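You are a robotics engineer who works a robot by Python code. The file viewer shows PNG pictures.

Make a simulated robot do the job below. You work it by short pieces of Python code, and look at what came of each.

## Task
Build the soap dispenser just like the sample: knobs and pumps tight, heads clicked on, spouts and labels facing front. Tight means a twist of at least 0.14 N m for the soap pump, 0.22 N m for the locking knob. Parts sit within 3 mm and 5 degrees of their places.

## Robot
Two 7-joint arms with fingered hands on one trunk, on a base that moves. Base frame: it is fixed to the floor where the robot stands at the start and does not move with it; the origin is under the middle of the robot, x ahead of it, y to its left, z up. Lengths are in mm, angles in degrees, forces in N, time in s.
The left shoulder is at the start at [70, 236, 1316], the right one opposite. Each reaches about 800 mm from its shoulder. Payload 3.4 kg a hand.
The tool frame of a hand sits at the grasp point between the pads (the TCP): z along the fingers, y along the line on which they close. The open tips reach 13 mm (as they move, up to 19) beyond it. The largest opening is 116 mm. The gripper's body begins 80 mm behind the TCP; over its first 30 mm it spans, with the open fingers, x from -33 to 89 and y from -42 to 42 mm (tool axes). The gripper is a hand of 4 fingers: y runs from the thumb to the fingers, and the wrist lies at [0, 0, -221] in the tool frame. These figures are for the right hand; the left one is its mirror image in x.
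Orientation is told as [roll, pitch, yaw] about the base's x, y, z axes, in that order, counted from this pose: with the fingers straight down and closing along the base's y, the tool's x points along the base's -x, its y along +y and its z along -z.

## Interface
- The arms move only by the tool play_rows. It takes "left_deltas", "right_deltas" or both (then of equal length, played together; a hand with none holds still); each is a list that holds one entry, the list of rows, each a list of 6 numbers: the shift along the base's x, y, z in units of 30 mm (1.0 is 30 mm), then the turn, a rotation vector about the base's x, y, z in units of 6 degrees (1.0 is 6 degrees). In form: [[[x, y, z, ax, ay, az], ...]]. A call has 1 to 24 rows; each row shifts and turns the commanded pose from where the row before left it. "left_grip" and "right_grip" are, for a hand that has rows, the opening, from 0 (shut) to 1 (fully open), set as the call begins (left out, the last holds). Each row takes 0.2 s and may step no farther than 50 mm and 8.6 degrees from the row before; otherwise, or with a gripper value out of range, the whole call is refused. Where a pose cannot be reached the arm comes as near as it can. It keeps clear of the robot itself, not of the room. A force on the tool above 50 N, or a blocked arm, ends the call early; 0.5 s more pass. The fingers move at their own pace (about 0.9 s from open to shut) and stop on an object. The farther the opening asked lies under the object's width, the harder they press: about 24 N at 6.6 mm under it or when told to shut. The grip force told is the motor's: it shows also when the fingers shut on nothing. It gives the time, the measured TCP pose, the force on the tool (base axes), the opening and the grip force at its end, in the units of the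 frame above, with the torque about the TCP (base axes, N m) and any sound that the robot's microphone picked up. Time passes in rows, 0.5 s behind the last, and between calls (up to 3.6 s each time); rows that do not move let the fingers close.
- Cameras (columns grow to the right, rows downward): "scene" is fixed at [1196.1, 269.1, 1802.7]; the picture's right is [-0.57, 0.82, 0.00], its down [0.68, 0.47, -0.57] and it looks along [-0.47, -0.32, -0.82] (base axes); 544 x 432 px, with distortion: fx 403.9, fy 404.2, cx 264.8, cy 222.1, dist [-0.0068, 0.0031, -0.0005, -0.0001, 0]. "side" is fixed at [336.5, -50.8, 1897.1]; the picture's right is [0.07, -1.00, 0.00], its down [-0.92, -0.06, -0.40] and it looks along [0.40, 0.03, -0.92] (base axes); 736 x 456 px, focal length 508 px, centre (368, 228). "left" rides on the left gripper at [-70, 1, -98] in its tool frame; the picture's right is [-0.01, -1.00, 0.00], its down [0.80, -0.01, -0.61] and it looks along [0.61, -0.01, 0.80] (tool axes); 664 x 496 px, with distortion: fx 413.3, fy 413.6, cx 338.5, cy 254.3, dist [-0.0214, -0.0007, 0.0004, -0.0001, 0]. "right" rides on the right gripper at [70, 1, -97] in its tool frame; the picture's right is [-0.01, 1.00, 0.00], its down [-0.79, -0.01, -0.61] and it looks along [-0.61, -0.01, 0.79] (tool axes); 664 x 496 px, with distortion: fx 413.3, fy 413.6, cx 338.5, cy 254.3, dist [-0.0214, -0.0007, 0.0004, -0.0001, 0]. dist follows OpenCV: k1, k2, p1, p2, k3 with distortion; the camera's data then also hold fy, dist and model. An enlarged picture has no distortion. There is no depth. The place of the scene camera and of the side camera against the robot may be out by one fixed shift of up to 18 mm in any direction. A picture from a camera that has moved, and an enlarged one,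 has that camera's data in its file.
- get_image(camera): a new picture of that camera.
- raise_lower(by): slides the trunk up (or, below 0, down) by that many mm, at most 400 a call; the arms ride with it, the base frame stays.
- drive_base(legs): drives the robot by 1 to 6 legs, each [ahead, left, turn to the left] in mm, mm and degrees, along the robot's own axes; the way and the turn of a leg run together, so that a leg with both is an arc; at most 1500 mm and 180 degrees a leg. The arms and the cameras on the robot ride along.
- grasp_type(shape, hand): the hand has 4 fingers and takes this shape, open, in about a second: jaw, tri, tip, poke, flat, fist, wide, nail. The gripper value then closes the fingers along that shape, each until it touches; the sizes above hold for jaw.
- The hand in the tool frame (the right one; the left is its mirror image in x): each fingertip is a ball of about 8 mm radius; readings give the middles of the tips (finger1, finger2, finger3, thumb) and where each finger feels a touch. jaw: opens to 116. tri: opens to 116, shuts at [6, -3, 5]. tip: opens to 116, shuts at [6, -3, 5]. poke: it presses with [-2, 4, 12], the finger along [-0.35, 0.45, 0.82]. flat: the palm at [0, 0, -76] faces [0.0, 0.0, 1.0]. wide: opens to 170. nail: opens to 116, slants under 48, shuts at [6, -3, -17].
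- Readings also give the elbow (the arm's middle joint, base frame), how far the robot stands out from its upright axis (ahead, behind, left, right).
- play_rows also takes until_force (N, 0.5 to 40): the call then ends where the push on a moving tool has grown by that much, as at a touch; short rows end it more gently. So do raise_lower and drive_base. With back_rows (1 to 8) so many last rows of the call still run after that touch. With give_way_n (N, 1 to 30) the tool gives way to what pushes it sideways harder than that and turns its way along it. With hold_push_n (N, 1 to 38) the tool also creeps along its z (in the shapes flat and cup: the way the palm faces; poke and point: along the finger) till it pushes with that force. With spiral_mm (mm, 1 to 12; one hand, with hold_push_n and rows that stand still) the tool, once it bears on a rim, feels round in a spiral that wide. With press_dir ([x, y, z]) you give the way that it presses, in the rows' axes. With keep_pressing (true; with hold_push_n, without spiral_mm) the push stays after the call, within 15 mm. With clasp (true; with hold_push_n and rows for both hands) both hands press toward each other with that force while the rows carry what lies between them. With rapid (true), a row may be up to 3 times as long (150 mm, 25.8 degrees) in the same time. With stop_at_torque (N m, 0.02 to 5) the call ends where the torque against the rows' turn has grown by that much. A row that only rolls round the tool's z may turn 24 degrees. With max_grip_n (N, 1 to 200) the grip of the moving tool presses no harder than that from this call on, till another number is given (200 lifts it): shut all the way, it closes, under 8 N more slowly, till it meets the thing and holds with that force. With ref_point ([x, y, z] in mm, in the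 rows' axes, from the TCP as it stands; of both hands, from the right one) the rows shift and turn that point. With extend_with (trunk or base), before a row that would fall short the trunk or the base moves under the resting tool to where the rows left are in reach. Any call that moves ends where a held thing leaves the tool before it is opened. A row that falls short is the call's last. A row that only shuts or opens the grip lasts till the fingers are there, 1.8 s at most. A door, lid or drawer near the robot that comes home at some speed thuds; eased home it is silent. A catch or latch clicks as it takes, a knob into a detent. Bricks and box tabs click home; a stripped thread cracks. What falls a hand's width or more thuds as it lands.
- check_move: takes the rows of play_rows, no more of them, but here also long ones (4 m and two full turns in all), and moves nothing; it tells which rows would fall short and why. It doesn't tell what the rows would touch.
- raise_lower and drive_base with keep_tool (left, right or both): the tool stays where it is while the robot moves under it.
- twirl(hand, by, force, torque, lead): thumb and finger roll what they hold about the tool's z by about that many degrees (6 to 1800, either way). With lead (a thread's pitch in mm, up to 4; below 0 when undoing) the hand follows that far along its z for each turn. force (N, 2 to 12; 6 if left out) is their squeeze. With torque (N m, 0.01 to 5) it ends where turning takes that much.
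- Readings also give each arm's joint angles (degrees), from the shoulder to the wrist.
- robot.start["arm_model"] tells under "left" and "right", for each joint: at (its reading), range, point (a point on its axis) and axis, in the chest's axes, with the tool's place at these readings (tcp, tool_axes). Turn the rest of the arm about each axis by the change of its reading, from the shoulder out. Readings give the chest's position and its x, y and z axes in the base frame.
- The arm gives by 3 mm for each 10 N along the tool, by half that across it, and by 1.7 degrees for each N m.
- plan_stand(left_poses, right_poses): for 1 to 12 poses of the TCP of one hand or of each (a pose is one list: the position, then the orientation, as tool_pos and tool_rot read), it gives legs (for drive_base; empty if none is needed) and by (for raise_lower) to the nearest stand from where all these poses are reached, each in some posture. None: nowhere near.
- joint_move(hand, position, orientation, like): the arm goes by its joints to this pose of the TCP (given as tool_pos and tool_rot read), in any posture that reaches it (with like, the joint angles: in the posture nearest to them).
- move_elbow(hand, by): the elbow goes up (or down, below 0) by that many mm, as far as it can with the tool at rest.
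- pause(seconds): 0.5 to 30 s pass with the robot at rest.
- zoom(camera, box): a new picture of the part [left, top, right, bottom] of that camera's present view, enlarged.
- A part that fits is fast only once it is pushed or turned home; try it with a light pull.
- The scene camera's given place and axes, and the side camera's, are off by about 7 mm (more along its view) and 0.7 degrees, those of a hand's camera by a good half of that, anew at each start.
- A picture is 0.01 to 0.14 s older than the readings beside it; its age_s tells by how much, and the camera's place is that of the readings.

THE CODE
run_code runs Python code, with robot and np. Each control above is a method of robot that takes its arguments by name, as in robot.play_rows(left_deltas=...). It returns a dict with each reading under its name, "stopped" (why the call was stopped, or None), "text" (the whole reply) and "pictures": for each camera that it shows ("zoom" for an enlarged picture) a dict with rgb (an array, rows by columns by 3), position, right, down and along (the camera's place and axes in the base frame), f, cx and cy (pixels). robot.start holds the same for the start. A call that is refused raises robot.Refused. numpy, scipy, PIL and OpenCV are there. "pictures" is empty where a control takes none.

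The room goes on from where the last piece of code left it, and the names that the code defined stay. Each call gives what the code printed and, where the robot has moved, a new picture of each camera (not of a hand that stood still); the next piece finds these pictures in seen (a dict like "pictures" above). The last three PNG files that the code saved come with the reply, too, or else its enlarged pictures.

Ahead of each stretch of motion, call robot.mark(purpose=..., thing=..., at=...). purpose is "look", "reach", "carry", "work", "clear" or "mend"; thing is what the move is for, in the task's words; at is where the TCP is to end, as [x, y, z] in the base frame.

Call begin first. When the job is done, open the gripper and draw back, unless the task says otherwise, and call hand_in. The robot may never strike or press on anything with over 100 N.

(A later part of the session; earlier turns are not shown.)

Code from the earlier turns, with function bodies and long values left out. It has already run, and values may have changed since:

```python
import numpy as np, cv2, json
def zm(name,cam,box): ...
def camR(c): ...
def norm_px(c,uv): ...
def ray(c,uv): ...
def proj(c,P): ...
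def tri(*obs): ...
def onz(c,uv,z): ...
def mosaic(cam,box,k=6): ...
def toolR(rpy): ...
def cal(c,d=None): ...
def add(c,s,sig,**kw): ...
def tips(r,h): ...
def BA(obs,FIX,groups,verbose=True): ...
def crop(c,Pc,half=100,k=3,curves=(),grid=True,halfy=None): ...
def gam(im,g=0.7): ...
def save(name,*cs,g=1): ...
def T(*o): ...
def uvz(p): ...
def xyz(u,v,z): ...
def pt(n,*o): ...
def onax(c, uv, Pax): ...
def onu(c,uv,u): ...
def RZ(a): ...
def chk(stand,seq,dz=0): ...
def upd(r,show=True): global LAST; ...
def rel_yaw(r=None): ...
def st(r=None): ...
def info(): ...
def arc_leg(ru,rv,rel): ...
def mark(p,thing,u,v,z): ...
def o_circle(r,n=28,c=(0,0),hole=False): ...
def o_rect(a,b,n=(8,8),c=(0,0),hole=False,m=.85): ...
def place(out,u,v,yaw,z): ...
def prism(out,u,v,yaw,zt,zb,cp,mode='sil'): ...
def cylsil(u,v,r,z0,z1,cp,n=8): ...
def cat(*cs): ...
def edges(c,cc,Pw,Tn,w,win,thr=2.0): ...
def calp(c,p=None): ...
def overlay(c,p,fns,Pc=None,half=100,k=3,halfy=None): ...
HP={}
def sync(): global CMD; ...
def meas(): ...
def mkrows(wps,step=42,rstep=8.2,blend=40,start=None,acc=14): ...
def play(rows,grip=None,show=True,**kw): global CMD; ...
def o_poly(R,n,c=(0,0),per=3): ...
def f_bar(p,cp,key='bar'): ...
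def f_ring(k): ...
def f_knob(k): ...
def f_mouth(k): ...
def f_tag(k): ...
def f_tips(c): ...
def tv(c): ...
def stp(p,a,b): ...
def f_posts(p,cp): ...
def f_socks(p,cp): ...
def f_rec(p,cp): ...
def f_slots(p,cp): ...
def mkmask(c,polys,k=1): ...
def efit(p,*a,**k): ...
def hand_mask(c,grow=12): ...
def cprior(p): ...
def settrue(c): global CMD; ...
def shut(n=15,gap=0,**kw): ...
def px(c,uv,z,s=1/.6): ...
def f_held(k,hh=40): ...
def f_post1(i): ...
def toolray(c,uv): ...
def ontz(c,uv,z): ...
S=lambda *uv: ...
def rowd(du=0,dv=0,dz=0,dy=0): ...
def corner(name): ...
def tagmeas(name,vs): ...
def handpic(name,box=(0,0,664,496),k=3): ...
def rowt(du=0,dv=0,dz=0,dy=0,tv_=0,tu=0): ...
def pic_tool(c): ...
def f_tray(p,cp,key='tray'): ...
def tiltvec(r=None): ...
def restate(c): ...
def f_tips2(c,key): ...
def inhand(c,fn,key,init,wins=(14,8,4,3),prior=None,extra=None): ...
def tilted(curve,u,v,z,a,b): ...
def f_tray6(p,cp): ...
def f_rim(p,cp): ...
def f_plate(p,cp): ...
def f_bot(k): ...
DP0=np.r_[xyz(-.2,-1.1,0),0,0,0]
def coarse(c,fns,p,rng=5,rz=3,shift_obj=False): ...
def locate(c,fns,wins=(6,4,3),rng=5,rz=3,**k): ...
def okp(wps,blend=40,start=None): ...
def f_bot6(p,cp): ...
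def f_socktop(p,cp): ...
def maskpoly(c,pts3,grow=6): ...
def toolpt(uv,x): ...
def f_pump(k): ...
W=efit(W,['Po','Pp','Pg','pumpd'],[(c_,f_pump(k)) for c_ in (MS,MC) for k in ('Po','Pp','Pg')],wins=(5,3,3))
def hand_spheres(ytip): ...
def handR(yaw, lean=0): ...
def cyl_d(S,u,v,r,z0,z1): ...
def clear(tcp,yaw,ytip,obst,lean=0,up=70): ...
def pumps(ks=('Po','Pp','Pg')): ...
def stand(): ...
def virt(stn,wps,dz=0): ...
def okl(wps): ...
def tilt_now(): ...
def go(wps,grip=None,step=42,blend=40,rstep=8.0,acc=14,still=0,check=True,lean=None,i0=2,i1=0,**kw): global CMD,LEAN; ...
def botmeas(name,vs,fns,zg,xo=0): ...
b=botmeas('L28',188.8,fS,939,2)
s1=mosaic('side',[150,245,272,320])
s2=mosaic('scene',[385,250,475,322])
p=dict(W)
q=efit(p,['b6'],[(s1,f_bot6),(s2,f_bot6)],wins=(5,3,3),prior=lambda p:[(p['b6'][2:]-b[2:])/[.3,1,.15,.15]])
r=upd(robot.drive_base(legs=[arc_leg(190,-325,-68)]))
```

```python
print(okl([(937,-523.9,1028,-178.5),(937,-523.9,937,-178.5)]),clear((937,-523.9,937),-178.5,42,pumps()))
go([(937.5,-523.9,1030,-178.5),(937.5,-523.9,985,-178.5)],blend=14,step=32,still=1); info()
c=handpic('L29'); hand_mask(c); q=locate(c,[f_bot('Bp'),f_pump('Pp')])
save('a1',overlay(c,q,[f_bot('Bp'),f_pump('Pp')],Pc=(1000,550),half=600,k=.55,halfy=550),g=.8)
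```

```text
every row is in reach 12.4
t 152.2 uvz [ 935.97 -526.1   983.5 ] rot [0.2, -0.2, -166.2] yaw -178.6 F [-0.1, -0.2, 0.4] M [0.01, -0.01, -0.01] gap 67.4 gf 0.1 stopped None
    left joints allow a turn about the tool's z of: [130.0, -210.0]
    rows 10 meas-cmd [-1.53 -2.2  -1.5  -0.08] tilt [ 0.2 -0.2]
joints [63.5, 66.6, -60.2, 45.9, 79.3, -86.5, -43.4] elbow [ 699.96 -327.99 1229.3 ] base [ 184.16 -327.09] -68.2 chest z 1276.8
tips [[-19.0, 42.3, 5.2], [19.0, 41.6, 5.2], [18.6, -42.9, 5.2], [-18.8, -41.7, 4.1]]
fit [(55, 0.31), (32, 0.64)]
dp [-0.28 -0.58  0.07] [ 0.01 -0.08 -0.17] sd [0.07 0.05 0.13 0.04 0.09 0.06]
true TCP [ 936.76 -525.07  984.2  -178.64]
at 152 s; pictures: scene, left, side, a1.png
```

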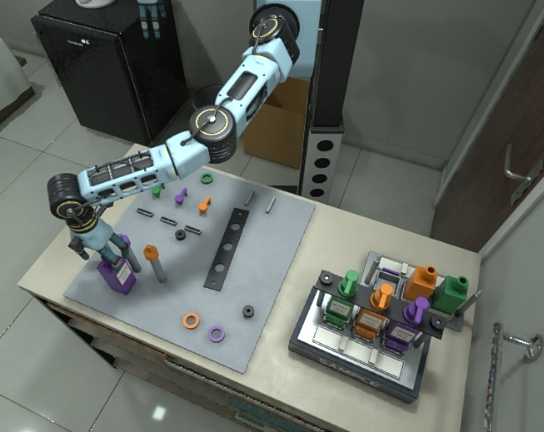

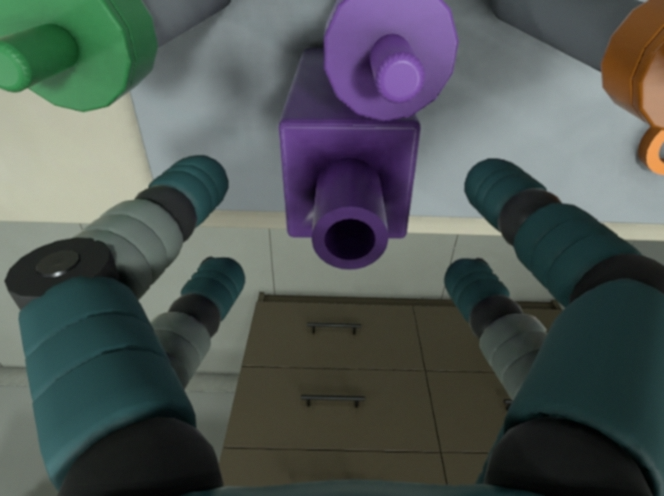

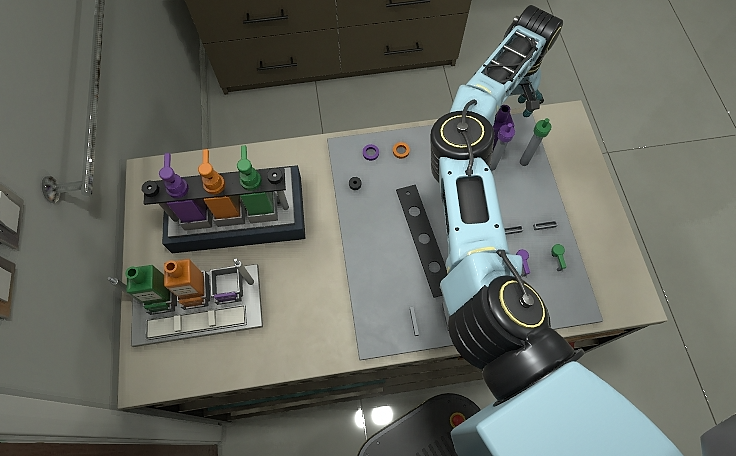

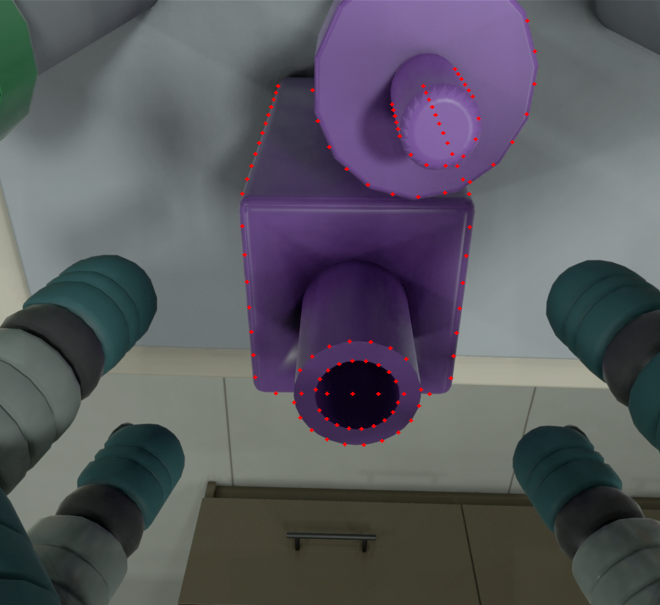

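```python
go([(936.6,-523.9,968,-178.5),(936.6,-523.9,936,-178.5)],grip=63,step=14,acc=7,blend=10,until_force=6)
r=shut(20)
H2=(170,-280,-38)
pre=[(938,-523.9,1000,-178.5),(948,-490,1002,-178.5),(948,-372,1002,-172),(790,-325,1002,-160)]
def after(stn,w):
    s0=stand(); p=RZ(stn[2]-s0[2])@[w[0]-s0[0],w[1]-s0[1],0]; return np.array([p[0]+stn[0],p[1]+stn[1],w[2],w[3]+stn[2]-s0[2]])
print(after(H2,pre[-1]))
print(okl(pre+virt(H2,[(635,30,998,-95),(637,125,998,-90),(682.7,122,998,-90),(682.7,118.8,940,-90)])))
print(okl(pre+virt(H2,[(683,70,1092,-90),(682.7,118.8,1085,-90),(682.7,118.8,940,-90),(682.7,118.8,1020,-90),(683,307,1020,-90),(683,307,965,-90)])))
```

```text
t 154.8 uvz [ 935.94 -523.43  935.5 ] rot [0.2, -0.3, -166.2] yaw -178.6 F [-0.3, 0.2, 0.2] M [-0.01, -0.02, -0.02] gap 62.3 gf 0.1 stopped None
    left joints allow a turn about the tool's z of: [120.0, -220.0]
    rows 5 meas-cmd [-0.66  0.47 -0.5  -0.08] tilt [ 0.2 -0.3]
t 156.0 uvz [ 936.18 -523.28  935.4 ] rot [0.2, -0.2, -166.2] yaw -178.6 F [-1.1, 0.7, -0.3] M [-0.02, -0.03, -0.01] gap 44.6 gf 20.2 stopped None
    left_mean force: [-0.04, 0.0, 0.13] | left_touch: [[-18.6, 25.4, 5.3], [19.5, 25.0, 4.8], [19.2, -24.7, 5.2], [-18.3, -25.4, 3.9]] | left joints allow a turn about the tool's z of: [120.0, -220.0]
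    tips [[-18.7, 29.9, 4.9], [18.7, 30.5, 5.6], [19.5, -30.3, 4.8], [-17.8, -30.1, 4.3]]
[ 692.67   26.37 1002.   -129.82]
every row is in reach
every row is in reach
at 156 s; pictures: scene, left, side
```

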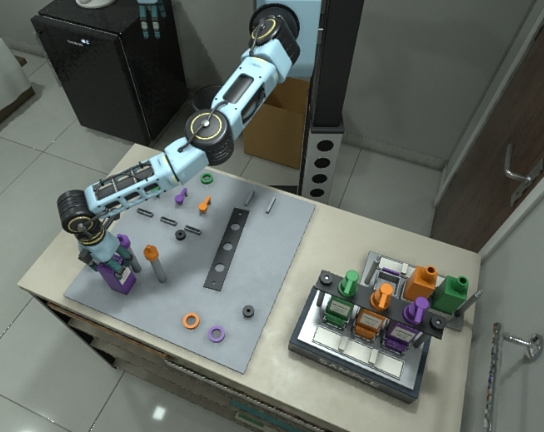

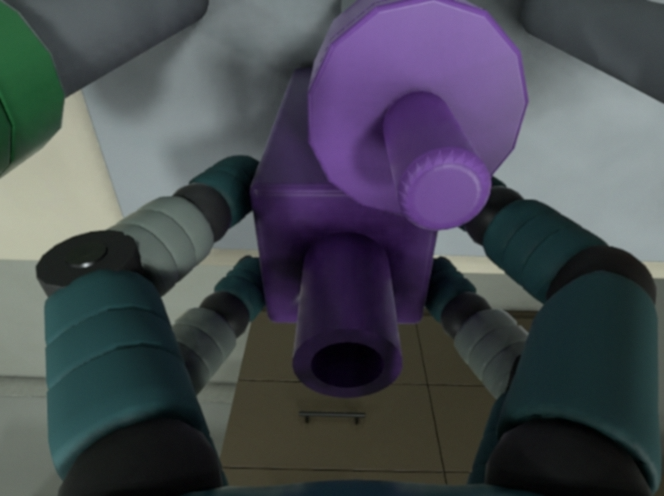

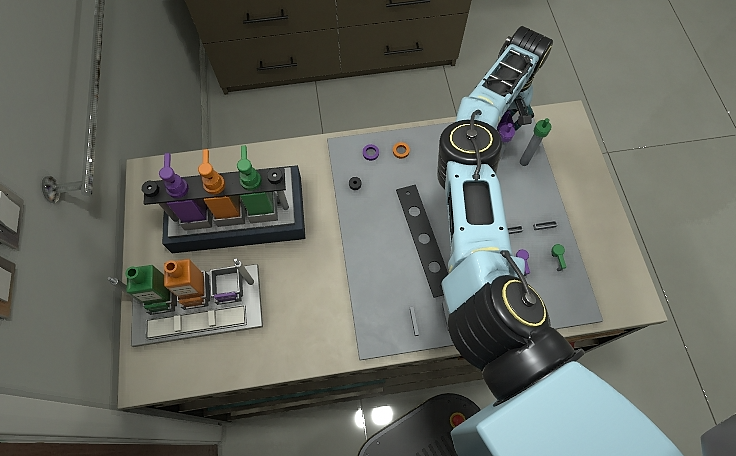

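```python
mark('carry','lotion bottle',682.7,118.8,940)
mid=(785,-400,1118,-150); print(after(H2,mid))
print(okl([(938,-523.9,1122,-178.5),mid]+virt(H2,[(683,110,1095,-90),(682.7,118.8,940,-90)])))
go([(938,-523.9,1126,-178.5),mid],blend=22,step=38); info()
r=upd(robot.drive_base(legs=[arc_leg(*H2)])); info(); sync()
```

```text
[ 726.05  -40.97 1118.   -119.82]
every row is in reach
t 159.0 uvz [ 785.48 -399.19 1119.  ] rot [0.1, 0.0, -137.5] yaw -149.9 F [0.2, -0.6, -3.1] M [0.0, 0.01, 0.0] gap 44.3 gf 20.2 stopped None
    left_touch: [[-18.8, 25.3, 5.0], [19.2, 24.8, 4.5], [19.3, -25.1, 5.3], [-17.9, -24.1, 4.8]] | left joints allow a turn about the tool's z of: [180.0, -160.0]
    rows 12 meas-cmd [0.48 0.81 1.   0.12] tilt [ 0.1 -0. ]
joints [71.8, 115.1, -65.6, 112.3, 100.0, -94.1, 7.6] elbow [ 641.5  -129.75 1314.2 ] base [ 184.16 -327.09] -68.2 chest z 1274.4
tips [[-18.7, 29.9, 4.9], [18.7, 30.5, 5.6], [19.5, -30.3, 4.8], [-17.8, -30.1, 4.3]]
t 161.0 uvz [ 727.43  -43.77 1120.5 ] rot [0.1, -0.1, -107.5] yaw -119.9 F [0.5, 0.1, -3.0] M [0.0, 0.0, -0.03] gap 44.4 gf 19.6 stopped None
    left_touch: [[-19.1, 25.5, 4.7], [19.1, 25.5, 4.9], [18.6, -25.3, 5.3], [-18.1, -25.0, 3.6]]
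joints [71.8, 115.0, -65.5, 112.2, 100.1, -94.1, 7.6] elbow [ 467.25  117.46 1317.4 ] base [ 170.9  -276.47] -38.3 chest z 1273.8
tips [[-18.7, 29.9, 4.9], [18.7, 30.5, 5.6], [19.5, -30.3, 4.8], [-17.8, -30.1, 4.3]]
at 161 s; pictures: scene, right, left, side
```

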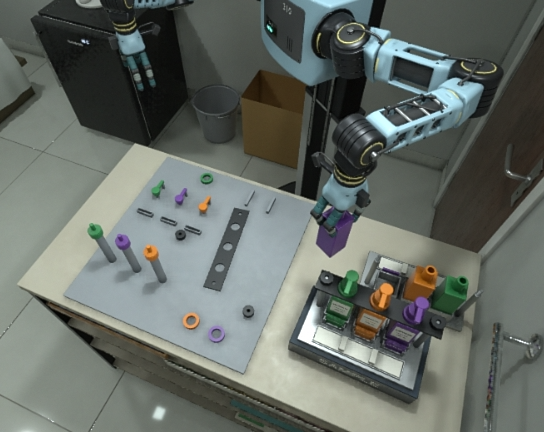

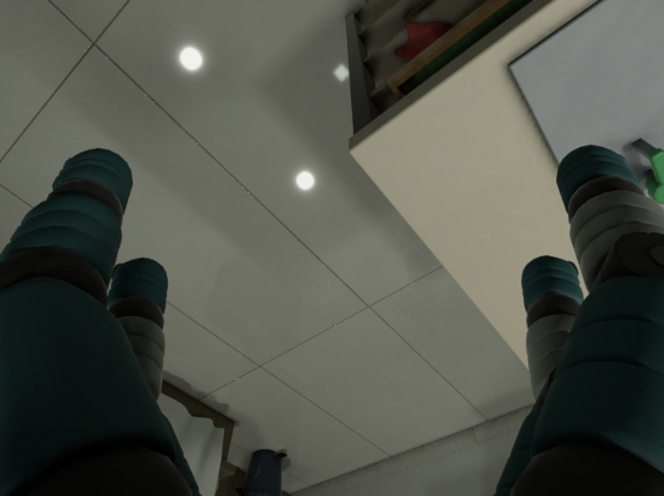

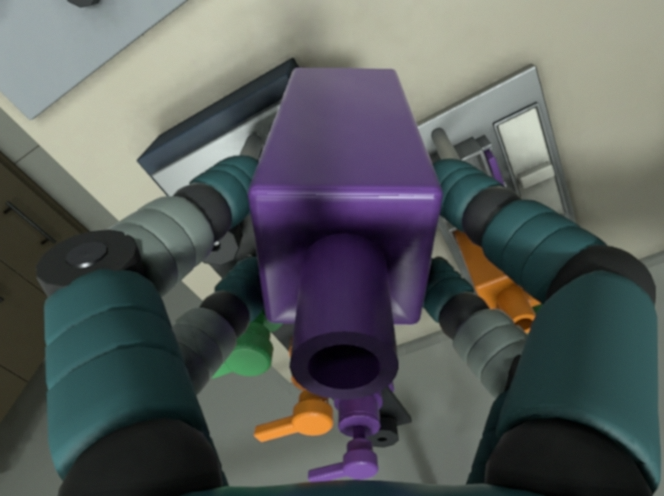

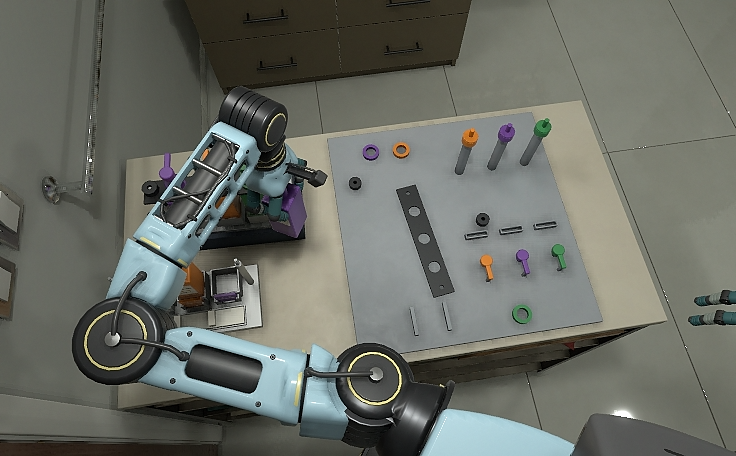

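```python
go([(682.7,118.8,1102,-90),(682.7,118.8,980,-90)],blend=18,step=32,still=1); info()
b=botmeas('L30',118.8,[f_socks,f_socktop,f_post1(-1),f_slots,f_rim,f_tag('T1')],935.7,0)
s1=mosaic('side',[170,245,292,320]); s2=mosaic('scene',[350,235,440,307])
p=dict(W); p['b6']=b.copy()
q=efit(p,['b6'],[(s1,f_bot6),(s2,f_bot6)],wins=(5,3,3),prior=lambda p:[(p['b6'][2:]-b[2:])/[.3,1,.15,.15]]); print(q['b6'],q['_sd'])
```

```text
t 163.7 uvz [681.81 118.27 979.1 ] rot [-0.2, 0.0, -77.8] yaw -90.2 F [0.0, -0.1, -2.7] M [0.01, -0.01, 0.01] gap 44.3 gf 20.1 stopped None
    left_touch: [[-18.6, 25.6, 4.7], [18.4, 24.8, 4.7], [18.9, -25.1, 5.3], [-18.2, -25.9, 3.7]] | left joints allow a turn about the tool's z of: [180.0, -160.0]
    rows 12 meas-cmd [-0.89 -0.53 -0.9  -0.18] tilt [-0.2 -0. ]
joints [77.3, 130.1, -99.5, 102.8, 94.0, -69.6, 9.4] elbow [ 391.06  136.02 1307.6 ] base [ 171.02 -276.39] -38.3 chest z 1276.2
tips [[-18.7, 29.9, 4.9], [18.7, 30.5, 5.6], [18.6, -29.1, 5.3], [-18.5, -29.2, 3.5]]
fit [(5, 2.44), (1, 1.93), (30, 0.22), (4, 0.74), (22, 0.3), (5, 1.41)]
dp [-1.27  0.55 -3.  ] [0.1  0.04 0.06] sd [0.1  0.09 0.38 0.06 0.04 0.09]
true TCP [680.74 118.69 977.58 -90.15]
fit [(66, 0.43)]
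b6 [680.05 117.   181.01  41.11  -0.33   0.72] sd [0.15 0.1  0.38 0.09 0.06 0.06]
bottom off -2.6476084501427977 -1.8049383251256899 yaw 1.007057389873637 bottom z 870.0078827530721
fit [(42, 0.89), (54, 0.48)]
[679.75 117.24 180.88  40.06  -0.18   0.77] {'b6': array([0.21, 0.13, 0.23, 0.28, 0.09, 0.1 ])}
at 164 s; pictures: scene, left, side, L30.png
```

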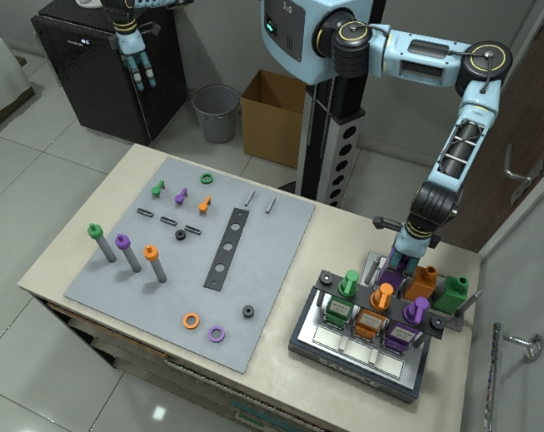

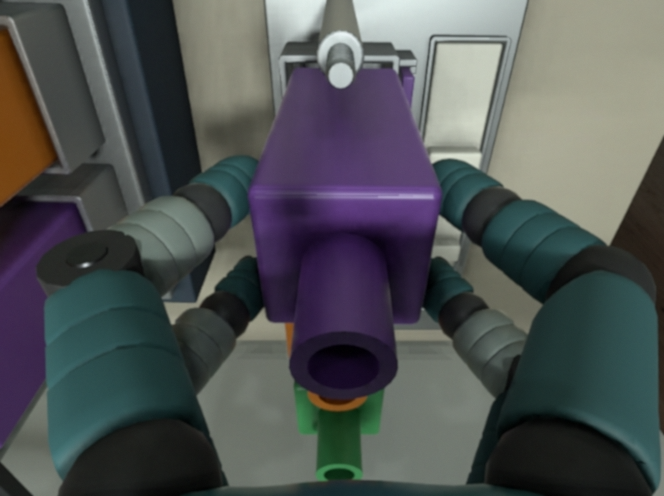

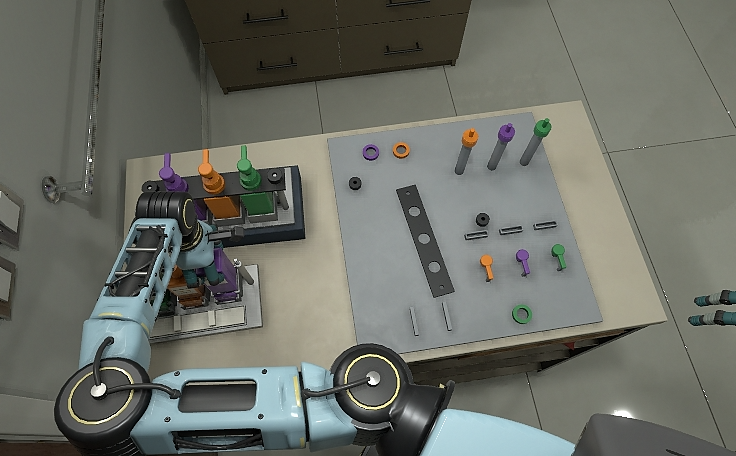

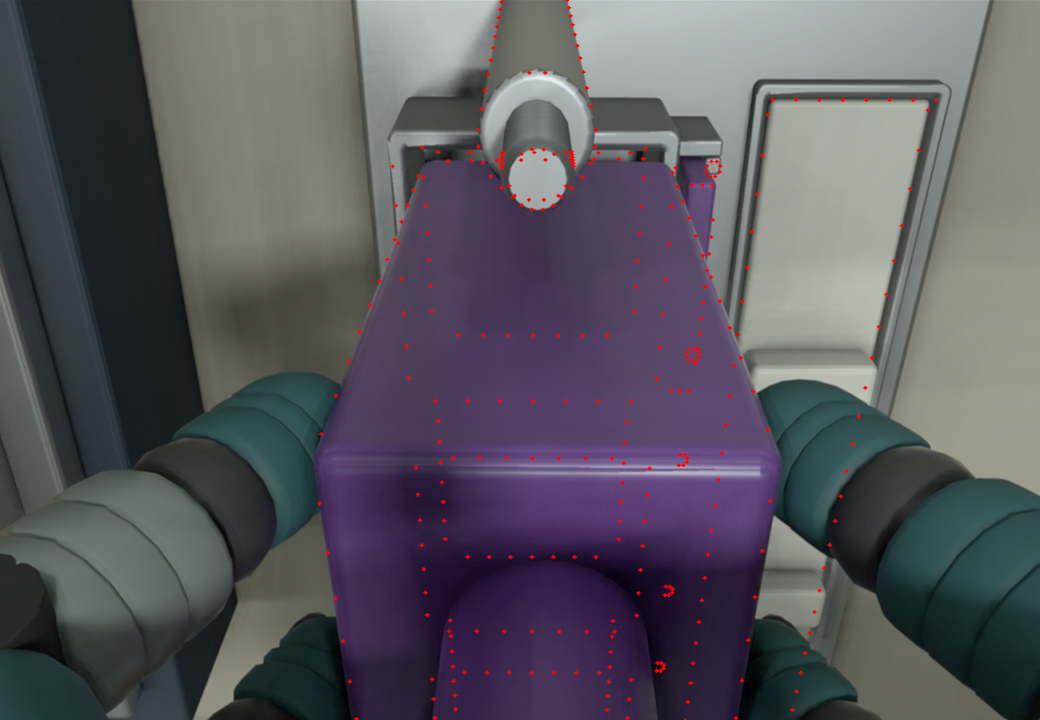

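```python
r=play([rowd(1.7,1.1,-.3,-.3),rowd(1.0,.8,-.8,-.25),rowd(dz=-1.2),rowd(dz=-1.5),rowd(dz=-1.5),rowd(dz=-2),rowd(dz=-3.5)]+[rowd(dz=-5)]*4+[rowd(dz=-4),rowd(dz=-2.5),rowd(dz=-1.5)],until_force=5)
if r['left_tool_pos'][2]<943:
    mark('clear','lotion bottle',682.7,118.8,1020); r=play([[0.]*6],grip=68)
```

```text
t 166.8 uvz [684.44 121.38 941.  ] rot [0.0, 0.0, -78.2] yaw -90.6 F [-1.1, -1.5, -1.4] M [-0.09, 0.03, 0.09] gap 44.2 gf 20.0 stopped None
    left_touch: [[-19.4, 24.9, 5.3], [18.7, 24.9, 4.4], [18.8, -25.1, 4.5], [-18.3, -25.4, 4.6]] | left joints allow a turn about the tool's z of: [180.0, -160.0]
t 168.3 uvz [684.92 119.84 939.2 ] rot [0.0, 0.0, -78.2] yaw -90.6 F [0.7, 0.3, -0.2] M [0.02, -0.01, -0.04] gap 67.7 gf 0.0 stopped None
    left_mean force: [-0.44, -0.54, 0.09] | left joints allow a turn about the tool's z of: [180.0, -160.0]
at 168 s; pictures: scene, left, side
```

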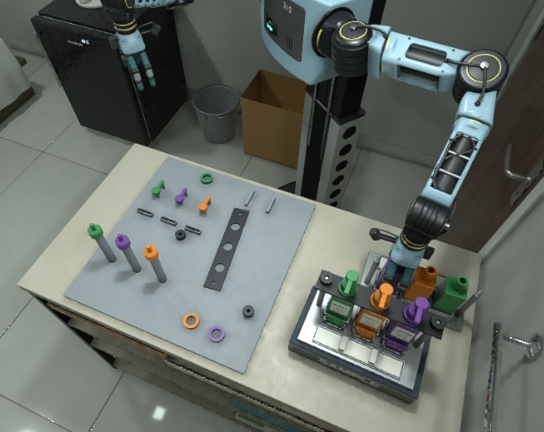

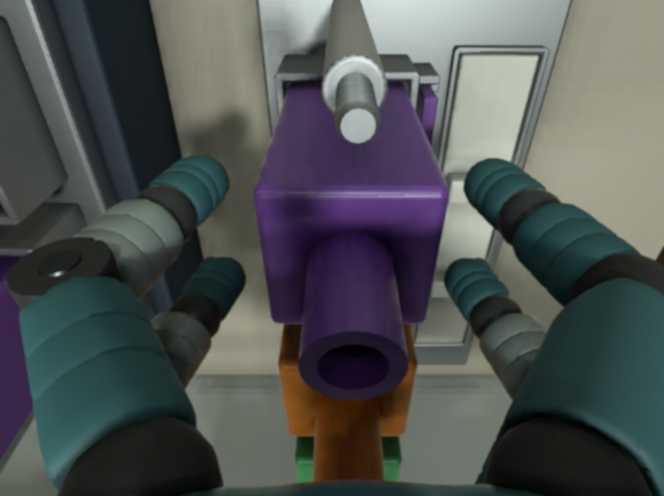

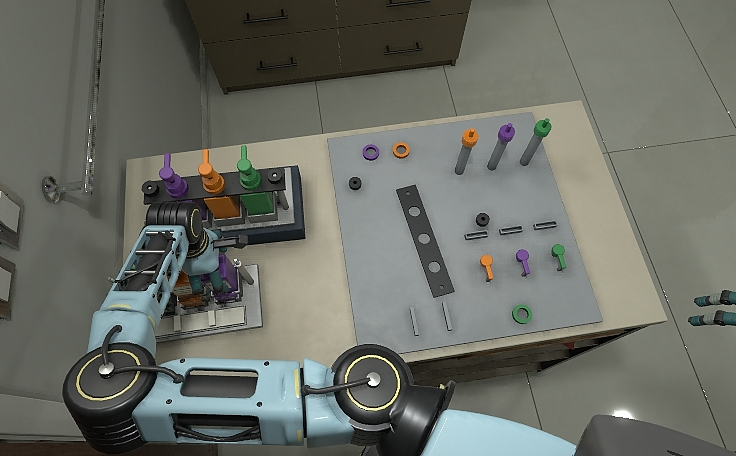

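```python
sync(); print(W['bar'])
mark('reach','bar',724.7,-319.6,842)
go([(685,119.8,1018,-90.6),(712,-40,1005,-118),(724.7,-319.6,905,-172.8),(724.7,-319.6,885,-172.8)],blend=[18,70,20]); info()
r=upd(robot.grasp_type(shape='nail',hand='left')); info()
c=handpic('L31'); hand_mask(c); q=locate(c,[f_bar])
go([(724.7,-319.6,856,-172.8)],grip=57,step=12,acc=6,still=2); info()
c=handpic('L32'); save('a1',cv2.resize(c['rgb'],None,fx=.55,fy=.55,interpolation=cv2.INTER_AREA),g=.8)
e=mosaic('scene',[180,190,270,280],6); save('a2',e,g=.8)
```

```text
[ 724.72 -319.58    7.22  834.67]
t 172.5 uvz [ 724.36 -317.07  885.5 ] rot [0.1, -0.4, -160.3] yaw -172.7 F [0.0, 0.1, -0.1] M [0.0, -0.02, 0.02] gap 67.7 gf 0.1 stopped None
    left joints allow a turn about the tool's z of: [160.0, -180.0]
    rows 15 meas-cmd [-0.34  2.53  0.5   0.12] tilt [ 0.1 -0.4]
joints [67.8, 61.3, -91.7, 96.2, 76.8, -70.2, -7.2] elbow [ 626.83  -48.72 1218.  ] base [ 171.02 -276.39] -38.3 chest z 1276.3
tips [[-19.1, 42.8, 4.4], [18.8, 42.3, 5.4], [19.1, -42.1, 5.1], [-17.3, -42.8, 3.9]]
t 173.4 uvz [ 724.36 -317.07  885.5 ] rot [0.1, -0.3, -160.3] yaw -172.7 F [-0.1, 0.1, 0.0] M [-0.02, 0.03, 0.0] gap 114.2 gf 0.1 stopped None
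joints [67.8, 61.3, -91.7, 96.2, 76.8, -70.2, -7.2] elbow [ 625.64  -46.21 1216.9 ] base [ 171.02 -276.39] -38.3 chest z 1276.3
tips [[-18.6, 64.4, 5.1], [19.3, 65.2, 4.7], [19.0, -64.7, 4.2], [-17.8, -64.9, 4.4]]
fit [(83, 0.2)]
dp [ 1.04 -1.3   1.07] [ 0.02 -0.07 -0.09] sd [0.09 0.13 0.17 0.13 0.08 0.03]
true TCP [ 724.48 -317.49  885.83 -172.75]
t 175.3 uvz [ 723.89 -318.3   855.9 ] rot [0.1, -0.4, -160.4] yaw -172.8 F [0.1, 0.0, 0.1] M [0.0, -0.01, -0.04] gap 55.7 gf 0.0 stopped None
    left_mean force: [0.22, 0.3, -0.11] | left joints allow a turn about the tool's z of: [160.0, -180.0]
    rows 6 meas-cmd [-0.81  1.3  -0.1   0.02] tilt [ 0.1 -0.4]
joints [64.8, 58.7, -92.4, 92.3, 75.3, -66.8, -7.6] elbow [ 626.27  -58.73 1205.7 ] base [ 171.02 -276.39] -38.3 chest z 1276.3
tips [[-18.8, 27.2, -7.7], [19.6, 27.8, -7.7], [19.0, -26.5, -7.9], [-18.0, -31.2, -9.3]]
at 175 s; pictures: scene, left, side, a1.png, a2.png
```

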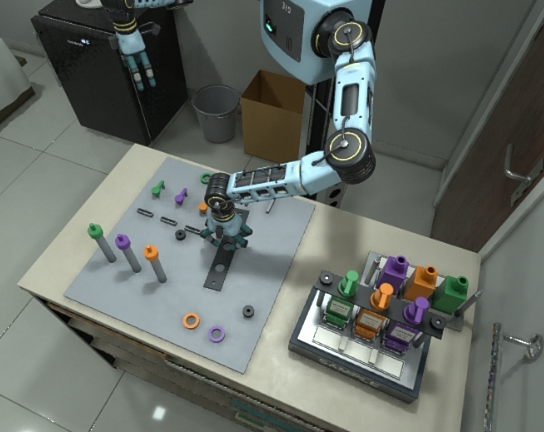

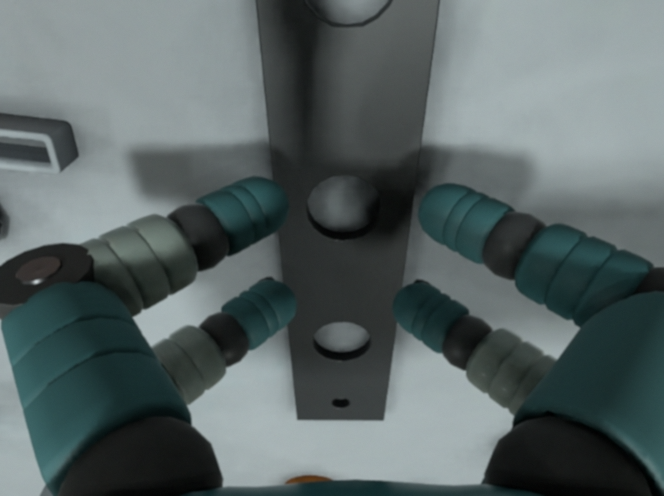

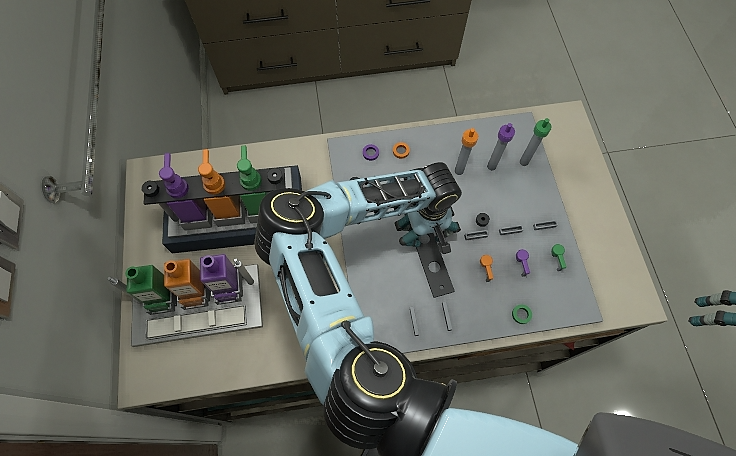

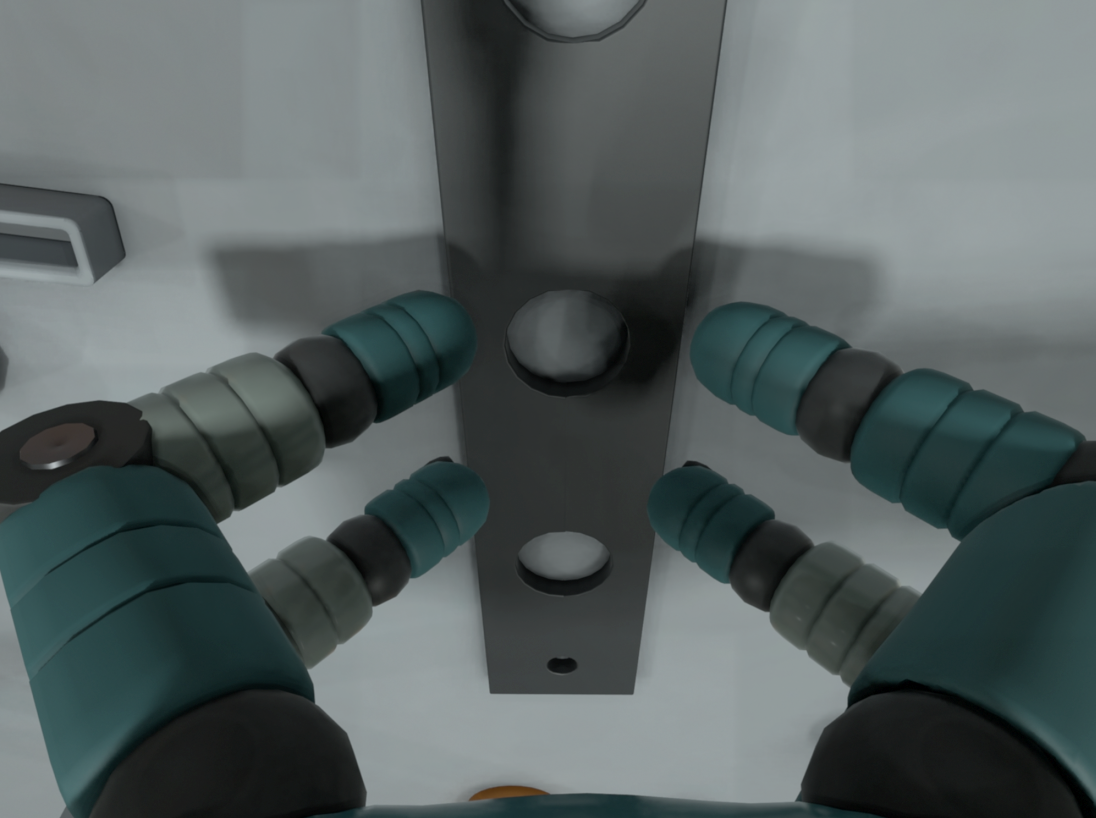

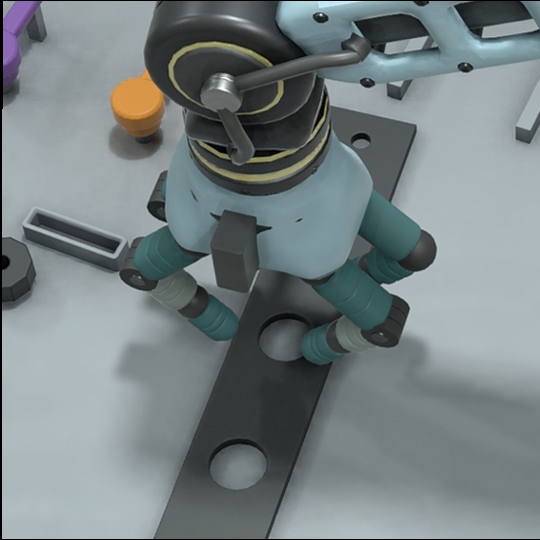

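```python
c=HP['L32']; hand_mask(c,25); q=locate(c,[f_bar])
go([(724.7,-319.2,843,-172.8)],grip=72,step=6,acc=4,still=2); info()
e=mosaic('scene',[195,215,285,287],6); c=handpic('L33',(150,130,540,350)); save('a2',crop(e,(200,190),110,3.5),cv2.resize(c['rgb'],None,fx=.8,fy=.8,interpolation=cv2.INTER_AREA),g=.7)
```

```text
fit [(84, 0.33)]
dp [ 0.22 -1.39  0.8 ] [ 0.03 -0.08  0.06] sd [0.06 0.07 0.13 0.13 0.07 0.03]
true TCP [ 724.11 -319.28  856.19 -172.77]
t 176.3 uvz [ 725.97 -319.57  841.2 ] rot [0.0, -0.4, -160.4] yaw -172.8 F [0.7, -0.2, 0.0] M [0.0, 0.04, 0.0] gap 73.1 gf 0.0 stopped None
    left_mean force: [0.13, -0.61, -0.26] | left joints allow a turn about the tool's z of: [160.0, -180.0]
    rows 5 meas-cmd [ 1.27 -0.37 -1.8   0.02] tilt [ 0.  -0.4]
joints [63.5, 57.5, -92.7, 90.2, 74.9, -65.3, -8.2] elbow [ 625.41  -59.37 1202.8 ] base [ 171.02 -276.39] -38.3 chest z 1276.3
tips [[-18.8, 44.7, 3.9], [19.2, 43.7, 4.2], [18.6, -44.6, 4.3], [-18.5, -43.9, 4.6]]
at 176 s; pictures: scene, left, side, a2.png
```

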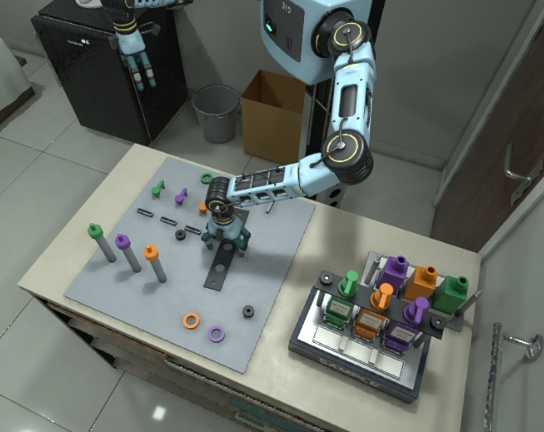

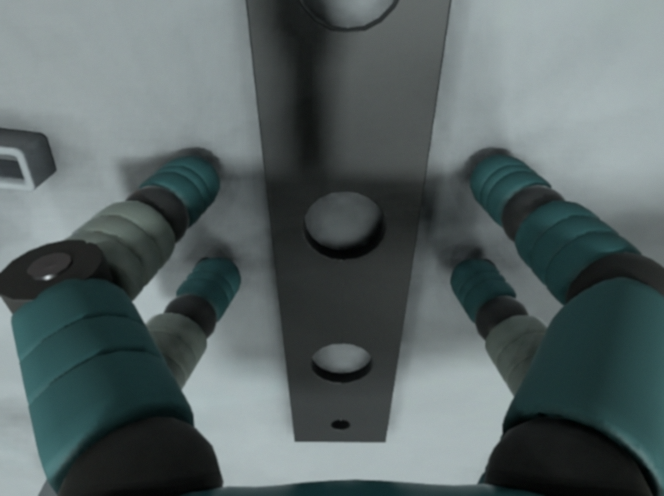

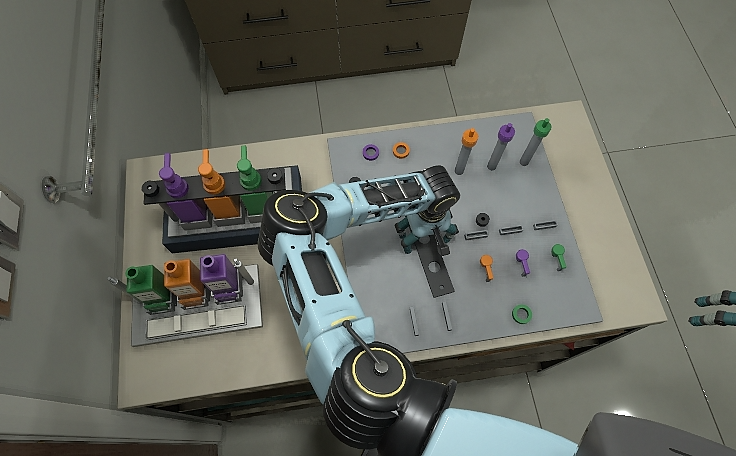

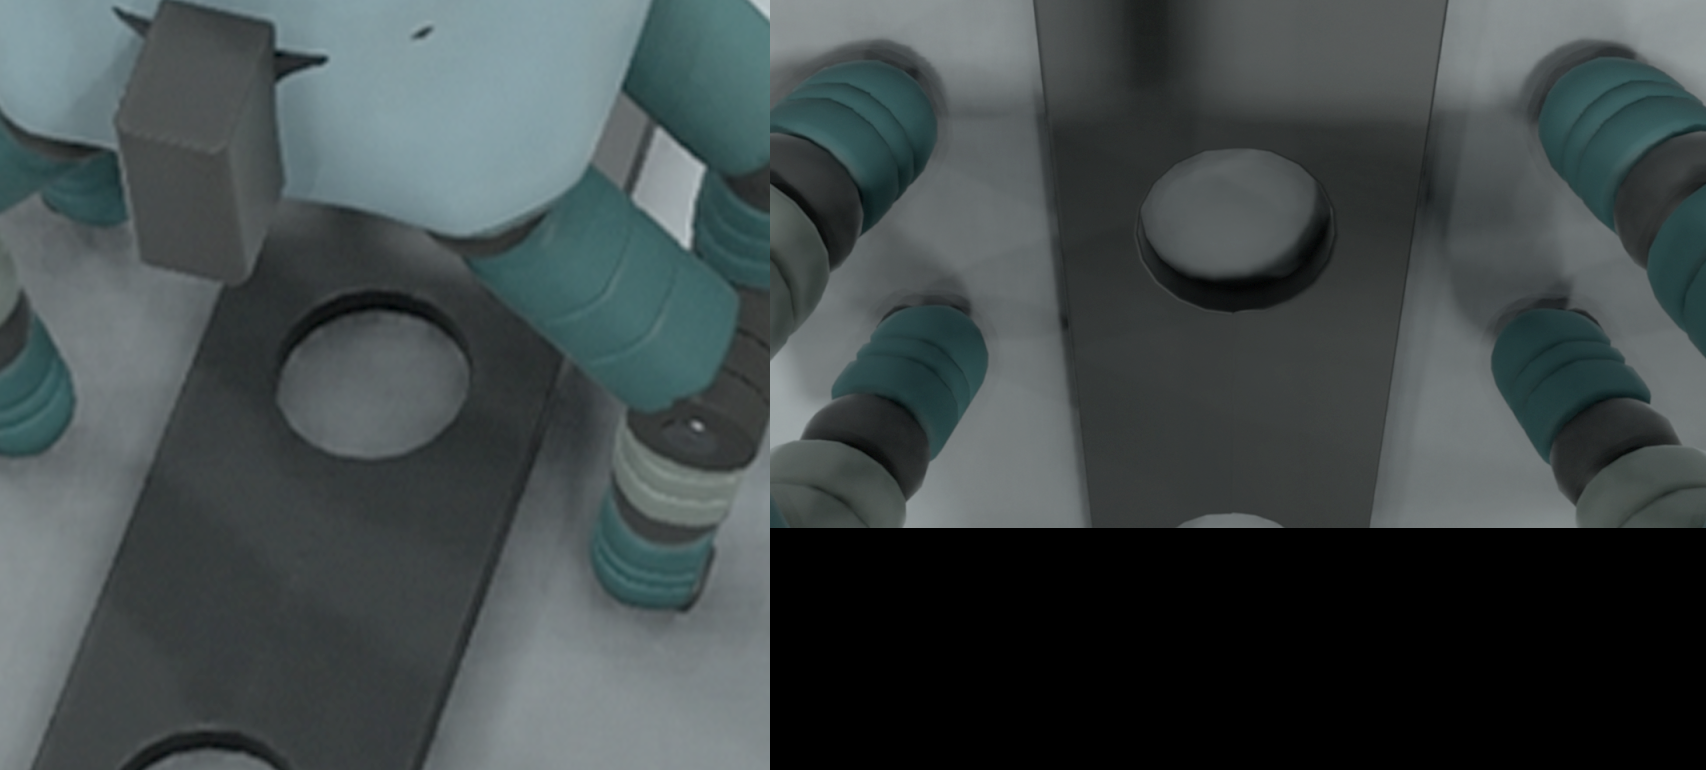

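```python
mark('mend','bar',724.7,-319.6,841)
CMD=np.array([725.6,-319.9,841.8,-172.8])
go([(725.0,-319.6,851,-172.8)],step=6,acc=5)
r=upd(robot.grasp_type(shape='jaw',hand='left'))
mark('reach','bar',724.7,-319.6,841)
go([(724.7,-319.6,846,-172.8)],grip=60,step=2,acc=2,still=3); info()
c=handpic('L34'); hand_mask(c,12); q=locate(c,[f_bar])
```

```text
t 177.3 uvz [ 725.12 -319.7   851.7 ] rot [0.1, -0.4, -160.4] yaw -172.8 F [-0.3, 0.6, 0.1] M [0.01, 0.01, -0.02] gap 73.1 gf 0.1 stopped None
    left joints allow a turn about the tool's z of: [160.0, -180.0]
    rows 2 meas-cmd [ 0.12 -0.1   0.7   0.02] tilt [ 0.1 -0.4]
t 178.2 uvz [ 724.77 -319.41  851.9 ] rot [0.1, -0.4, -160.3] yaw -172.7 F [-0.1, -0.3, 0.7] M [0.03, 0.0, 0.02] gap 115.7 gf 0.0 stopped None
t 180.0 uvz [ 724.58 -317.94  846.6 ] rot [0.1, -0.4, -160.3] yaw -172.7 F [-0.3, -0.7, 0.9] M [-0.01, 0.01, -0.02] gap 58.7 gf 0.0 stopped None
    left_mean force: [0.09, 0.1, 0.02] | left joints allow a turn about the tool's z of: [160.0, -180.0]
    rows 6 meas-cmd [-0.12  1.66  0.6   0.12] tilt [ 0.1 -0.4]
joints [63.7, 58.0, -92.3, 91.1, 74.8, -65.9, -7.9] elbow [ 625.24  -57.38 1197.6 ] base [ 171.02 -276.39] -38.3 chest z 1276.3
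tips [[-19.1, 37.0, 4.1], [18.6, 38.4, 4.9], [18.8, -37.2, 4.9], [-18.0, -37.7, 4.4]]
fit [(90, 0.4)]
dp [-0.54 -1.82  0.44] [-0.   -0.04 -0.01] sd [0.06 0.05 0.11 0.13 0.07 0.03]
true TCP [ 724.26 -319.11  847.72 -172.76]
at 180 s; pictures: scene, left, side, 827_zoom.png, 828_zoom.png, 829_zoom.png
```

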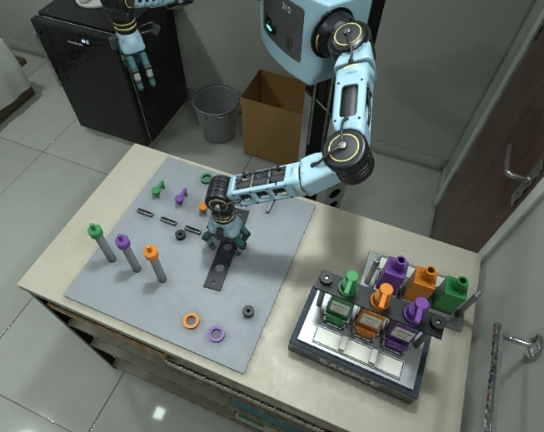

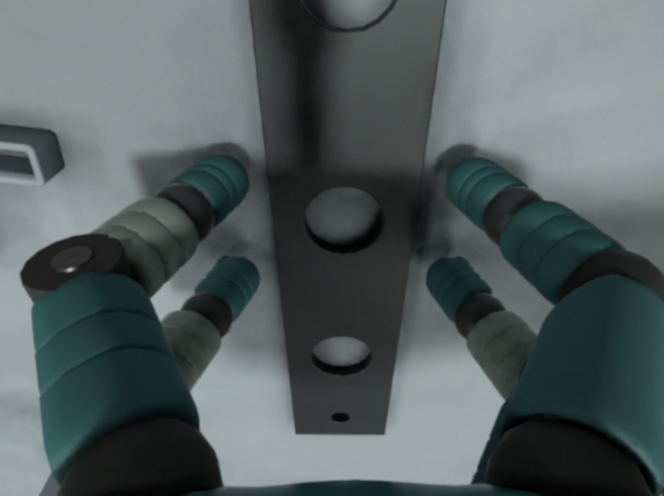

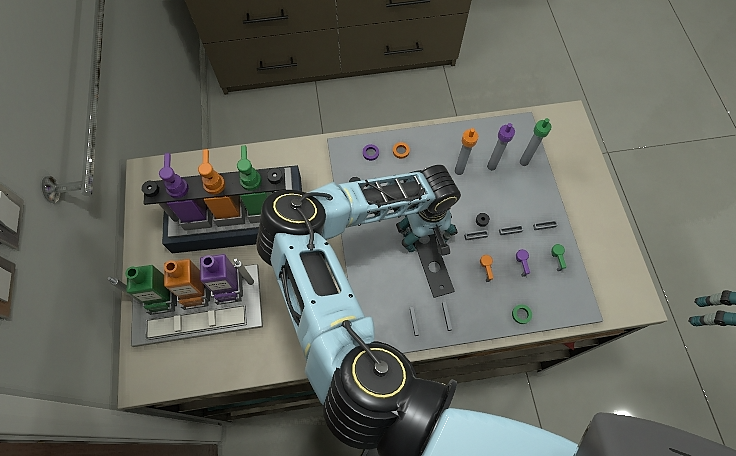

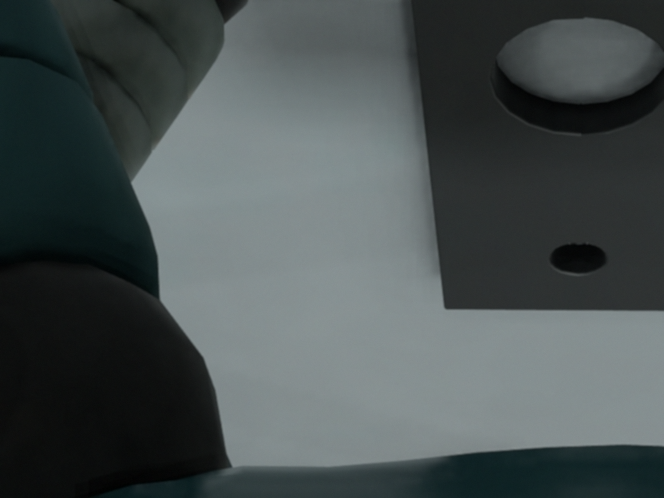

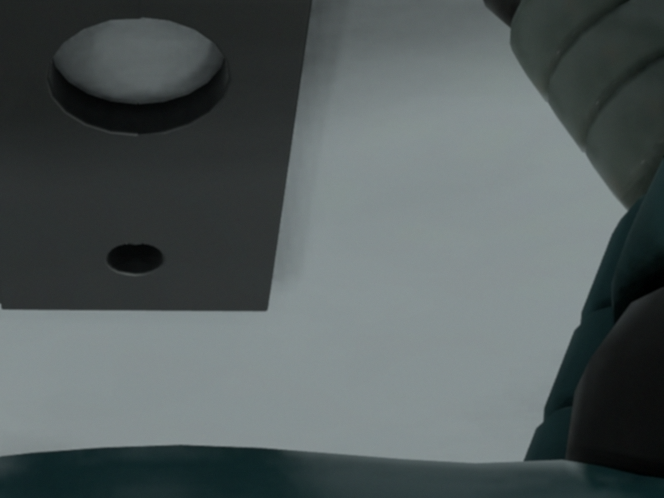

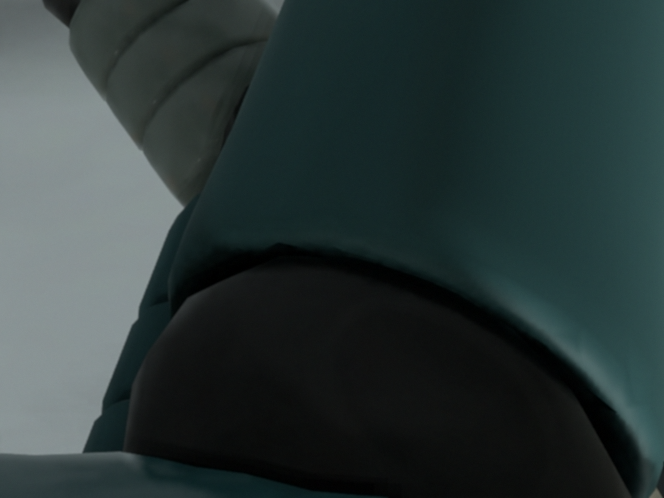

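```python
r=play([rowd(.4,-.6,-2.5),rowd(dz=-2.5)]+[rowd()]*5,hold_push_n=10); print(r['left_fingertips'])
r=play([rowd()]*2,grip=0,max_grip_n=18,hold_push_n=10); print(r['left_fingertips'])
mark('carry','bar',682.7,188.8,968)
r=play([rowd(dz=3),rowd(dz=5),rowd(dz=5),rowd()]); print(r['left_fingertips'])
e=mosaic('scene',[195,215,285,287],6); c=handpic('L35'); hand_mask(c,8)
def f_bar6(p,cp):
    u,v,yaw,z,a,b=p['r6']; q=dict(p); q['bar']=p['r6'][:4]; return tilted(f_bar(q,cp),u,v,z,a,b)
t=uvz(c['tcp']); c['dp']=DP0.copy(); p=dict(W); p['r6']=np.array([t[0],t[1]-1,7.2,t[2]-7,0,0]); p['r6'][[0,1,3]]+=coarse(c,[f_bar6],p,3,6)
q=inhand(c,f_bar6,'r6',p['r6']); print('tcp',t,'bar-tcp',q['r6'][[0,1,3]]-t)
save('a2',crop(e,(200,190),150,2),overlay(c,q,[f_bar6],Pc=(1030,700),half=450,k=.5,halfy=700),g=.7)
```

```text
t 182.1 uvz [ 725.2  -320.74  840.7 ] rot [0.0, -0.3, -160.3] yaw -172.7 F [-1.2, 0.1, 11.3] M [0.07, 0.07, 0.0] gap 60.8 gf 0.1 stopped None
    left_mean force: [-0.48, 0.76, 11.68] | left_touch: [-, [20.0, 40.7, 12.8], -, [-17.5, -41.5, 12.7]] | left joints allow a turn about the tool's z of: [160.0, -180.0]
[[-19.2, 39.0, 4.5], [18.6, 37.3, 5.5], [18.8, -38.2, 5.2], [-18.0, -37.7, 4.4]]
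t 183.1 uvz [ 725.28 -320.35  840.9 ] rot [-0.1, -0.3, -160.4] yaw -172.8 F [0.5, 1.0, 10.9] M [0.11, 0.14, 0.02] gap 47.1 gf 2.6 stopped None
    left_mean force: [-0.64, 1.13, 10.83] | left_touch: [[-17.5, 29.5, 11.5], -, [19.6, -32.6, 13.2], [-18.2, -34.2, 12.8]] | left joints allow a turn about the tool's z of: [160.0, -180.0]
[[-18.4, 29.0, 4.9], [18.6, 37.2, 5.4], [18.6, -31.8, 5.5], [-18.4, -32.0, 5.7]]
t 184.5 uvz [ 725.47 -319.05  848.4 ] rot [0.1, -0.4, -160.2] yaw -172.6 F [0.2, -0.1, 0.9] M [-0.02, -0.01, -0.01] gap 22.8 gf 10.2 stopped stopped in row 4 (left hand): the held thing left the tool; the commanded pose is now the measured one
    left joints allow a turn about the tool's z of: [160.0, -180.0] | stopped in row 4 (left hand): the held thing left the tool; the commanded pose is now the measured one
[[-18.7, 8.4, -0.9], [18.9, 13.7, 1.0], [18.9, -9.8, 0.4], [-17.9, -14.9, 1.6]]
fit [(42, 0.67)]
r6 [ 722.43 -320.67    6.53  836.17    0.46    0.66] sd [0.13 0.09 0.06 0.28 0.36 0.12]
tcp [ 724.3  -318.02  848.46] bar-tcp [ -1.87  -2.65 -12.29]
at 185 s; pictures: scene, left, side, a2.png
```

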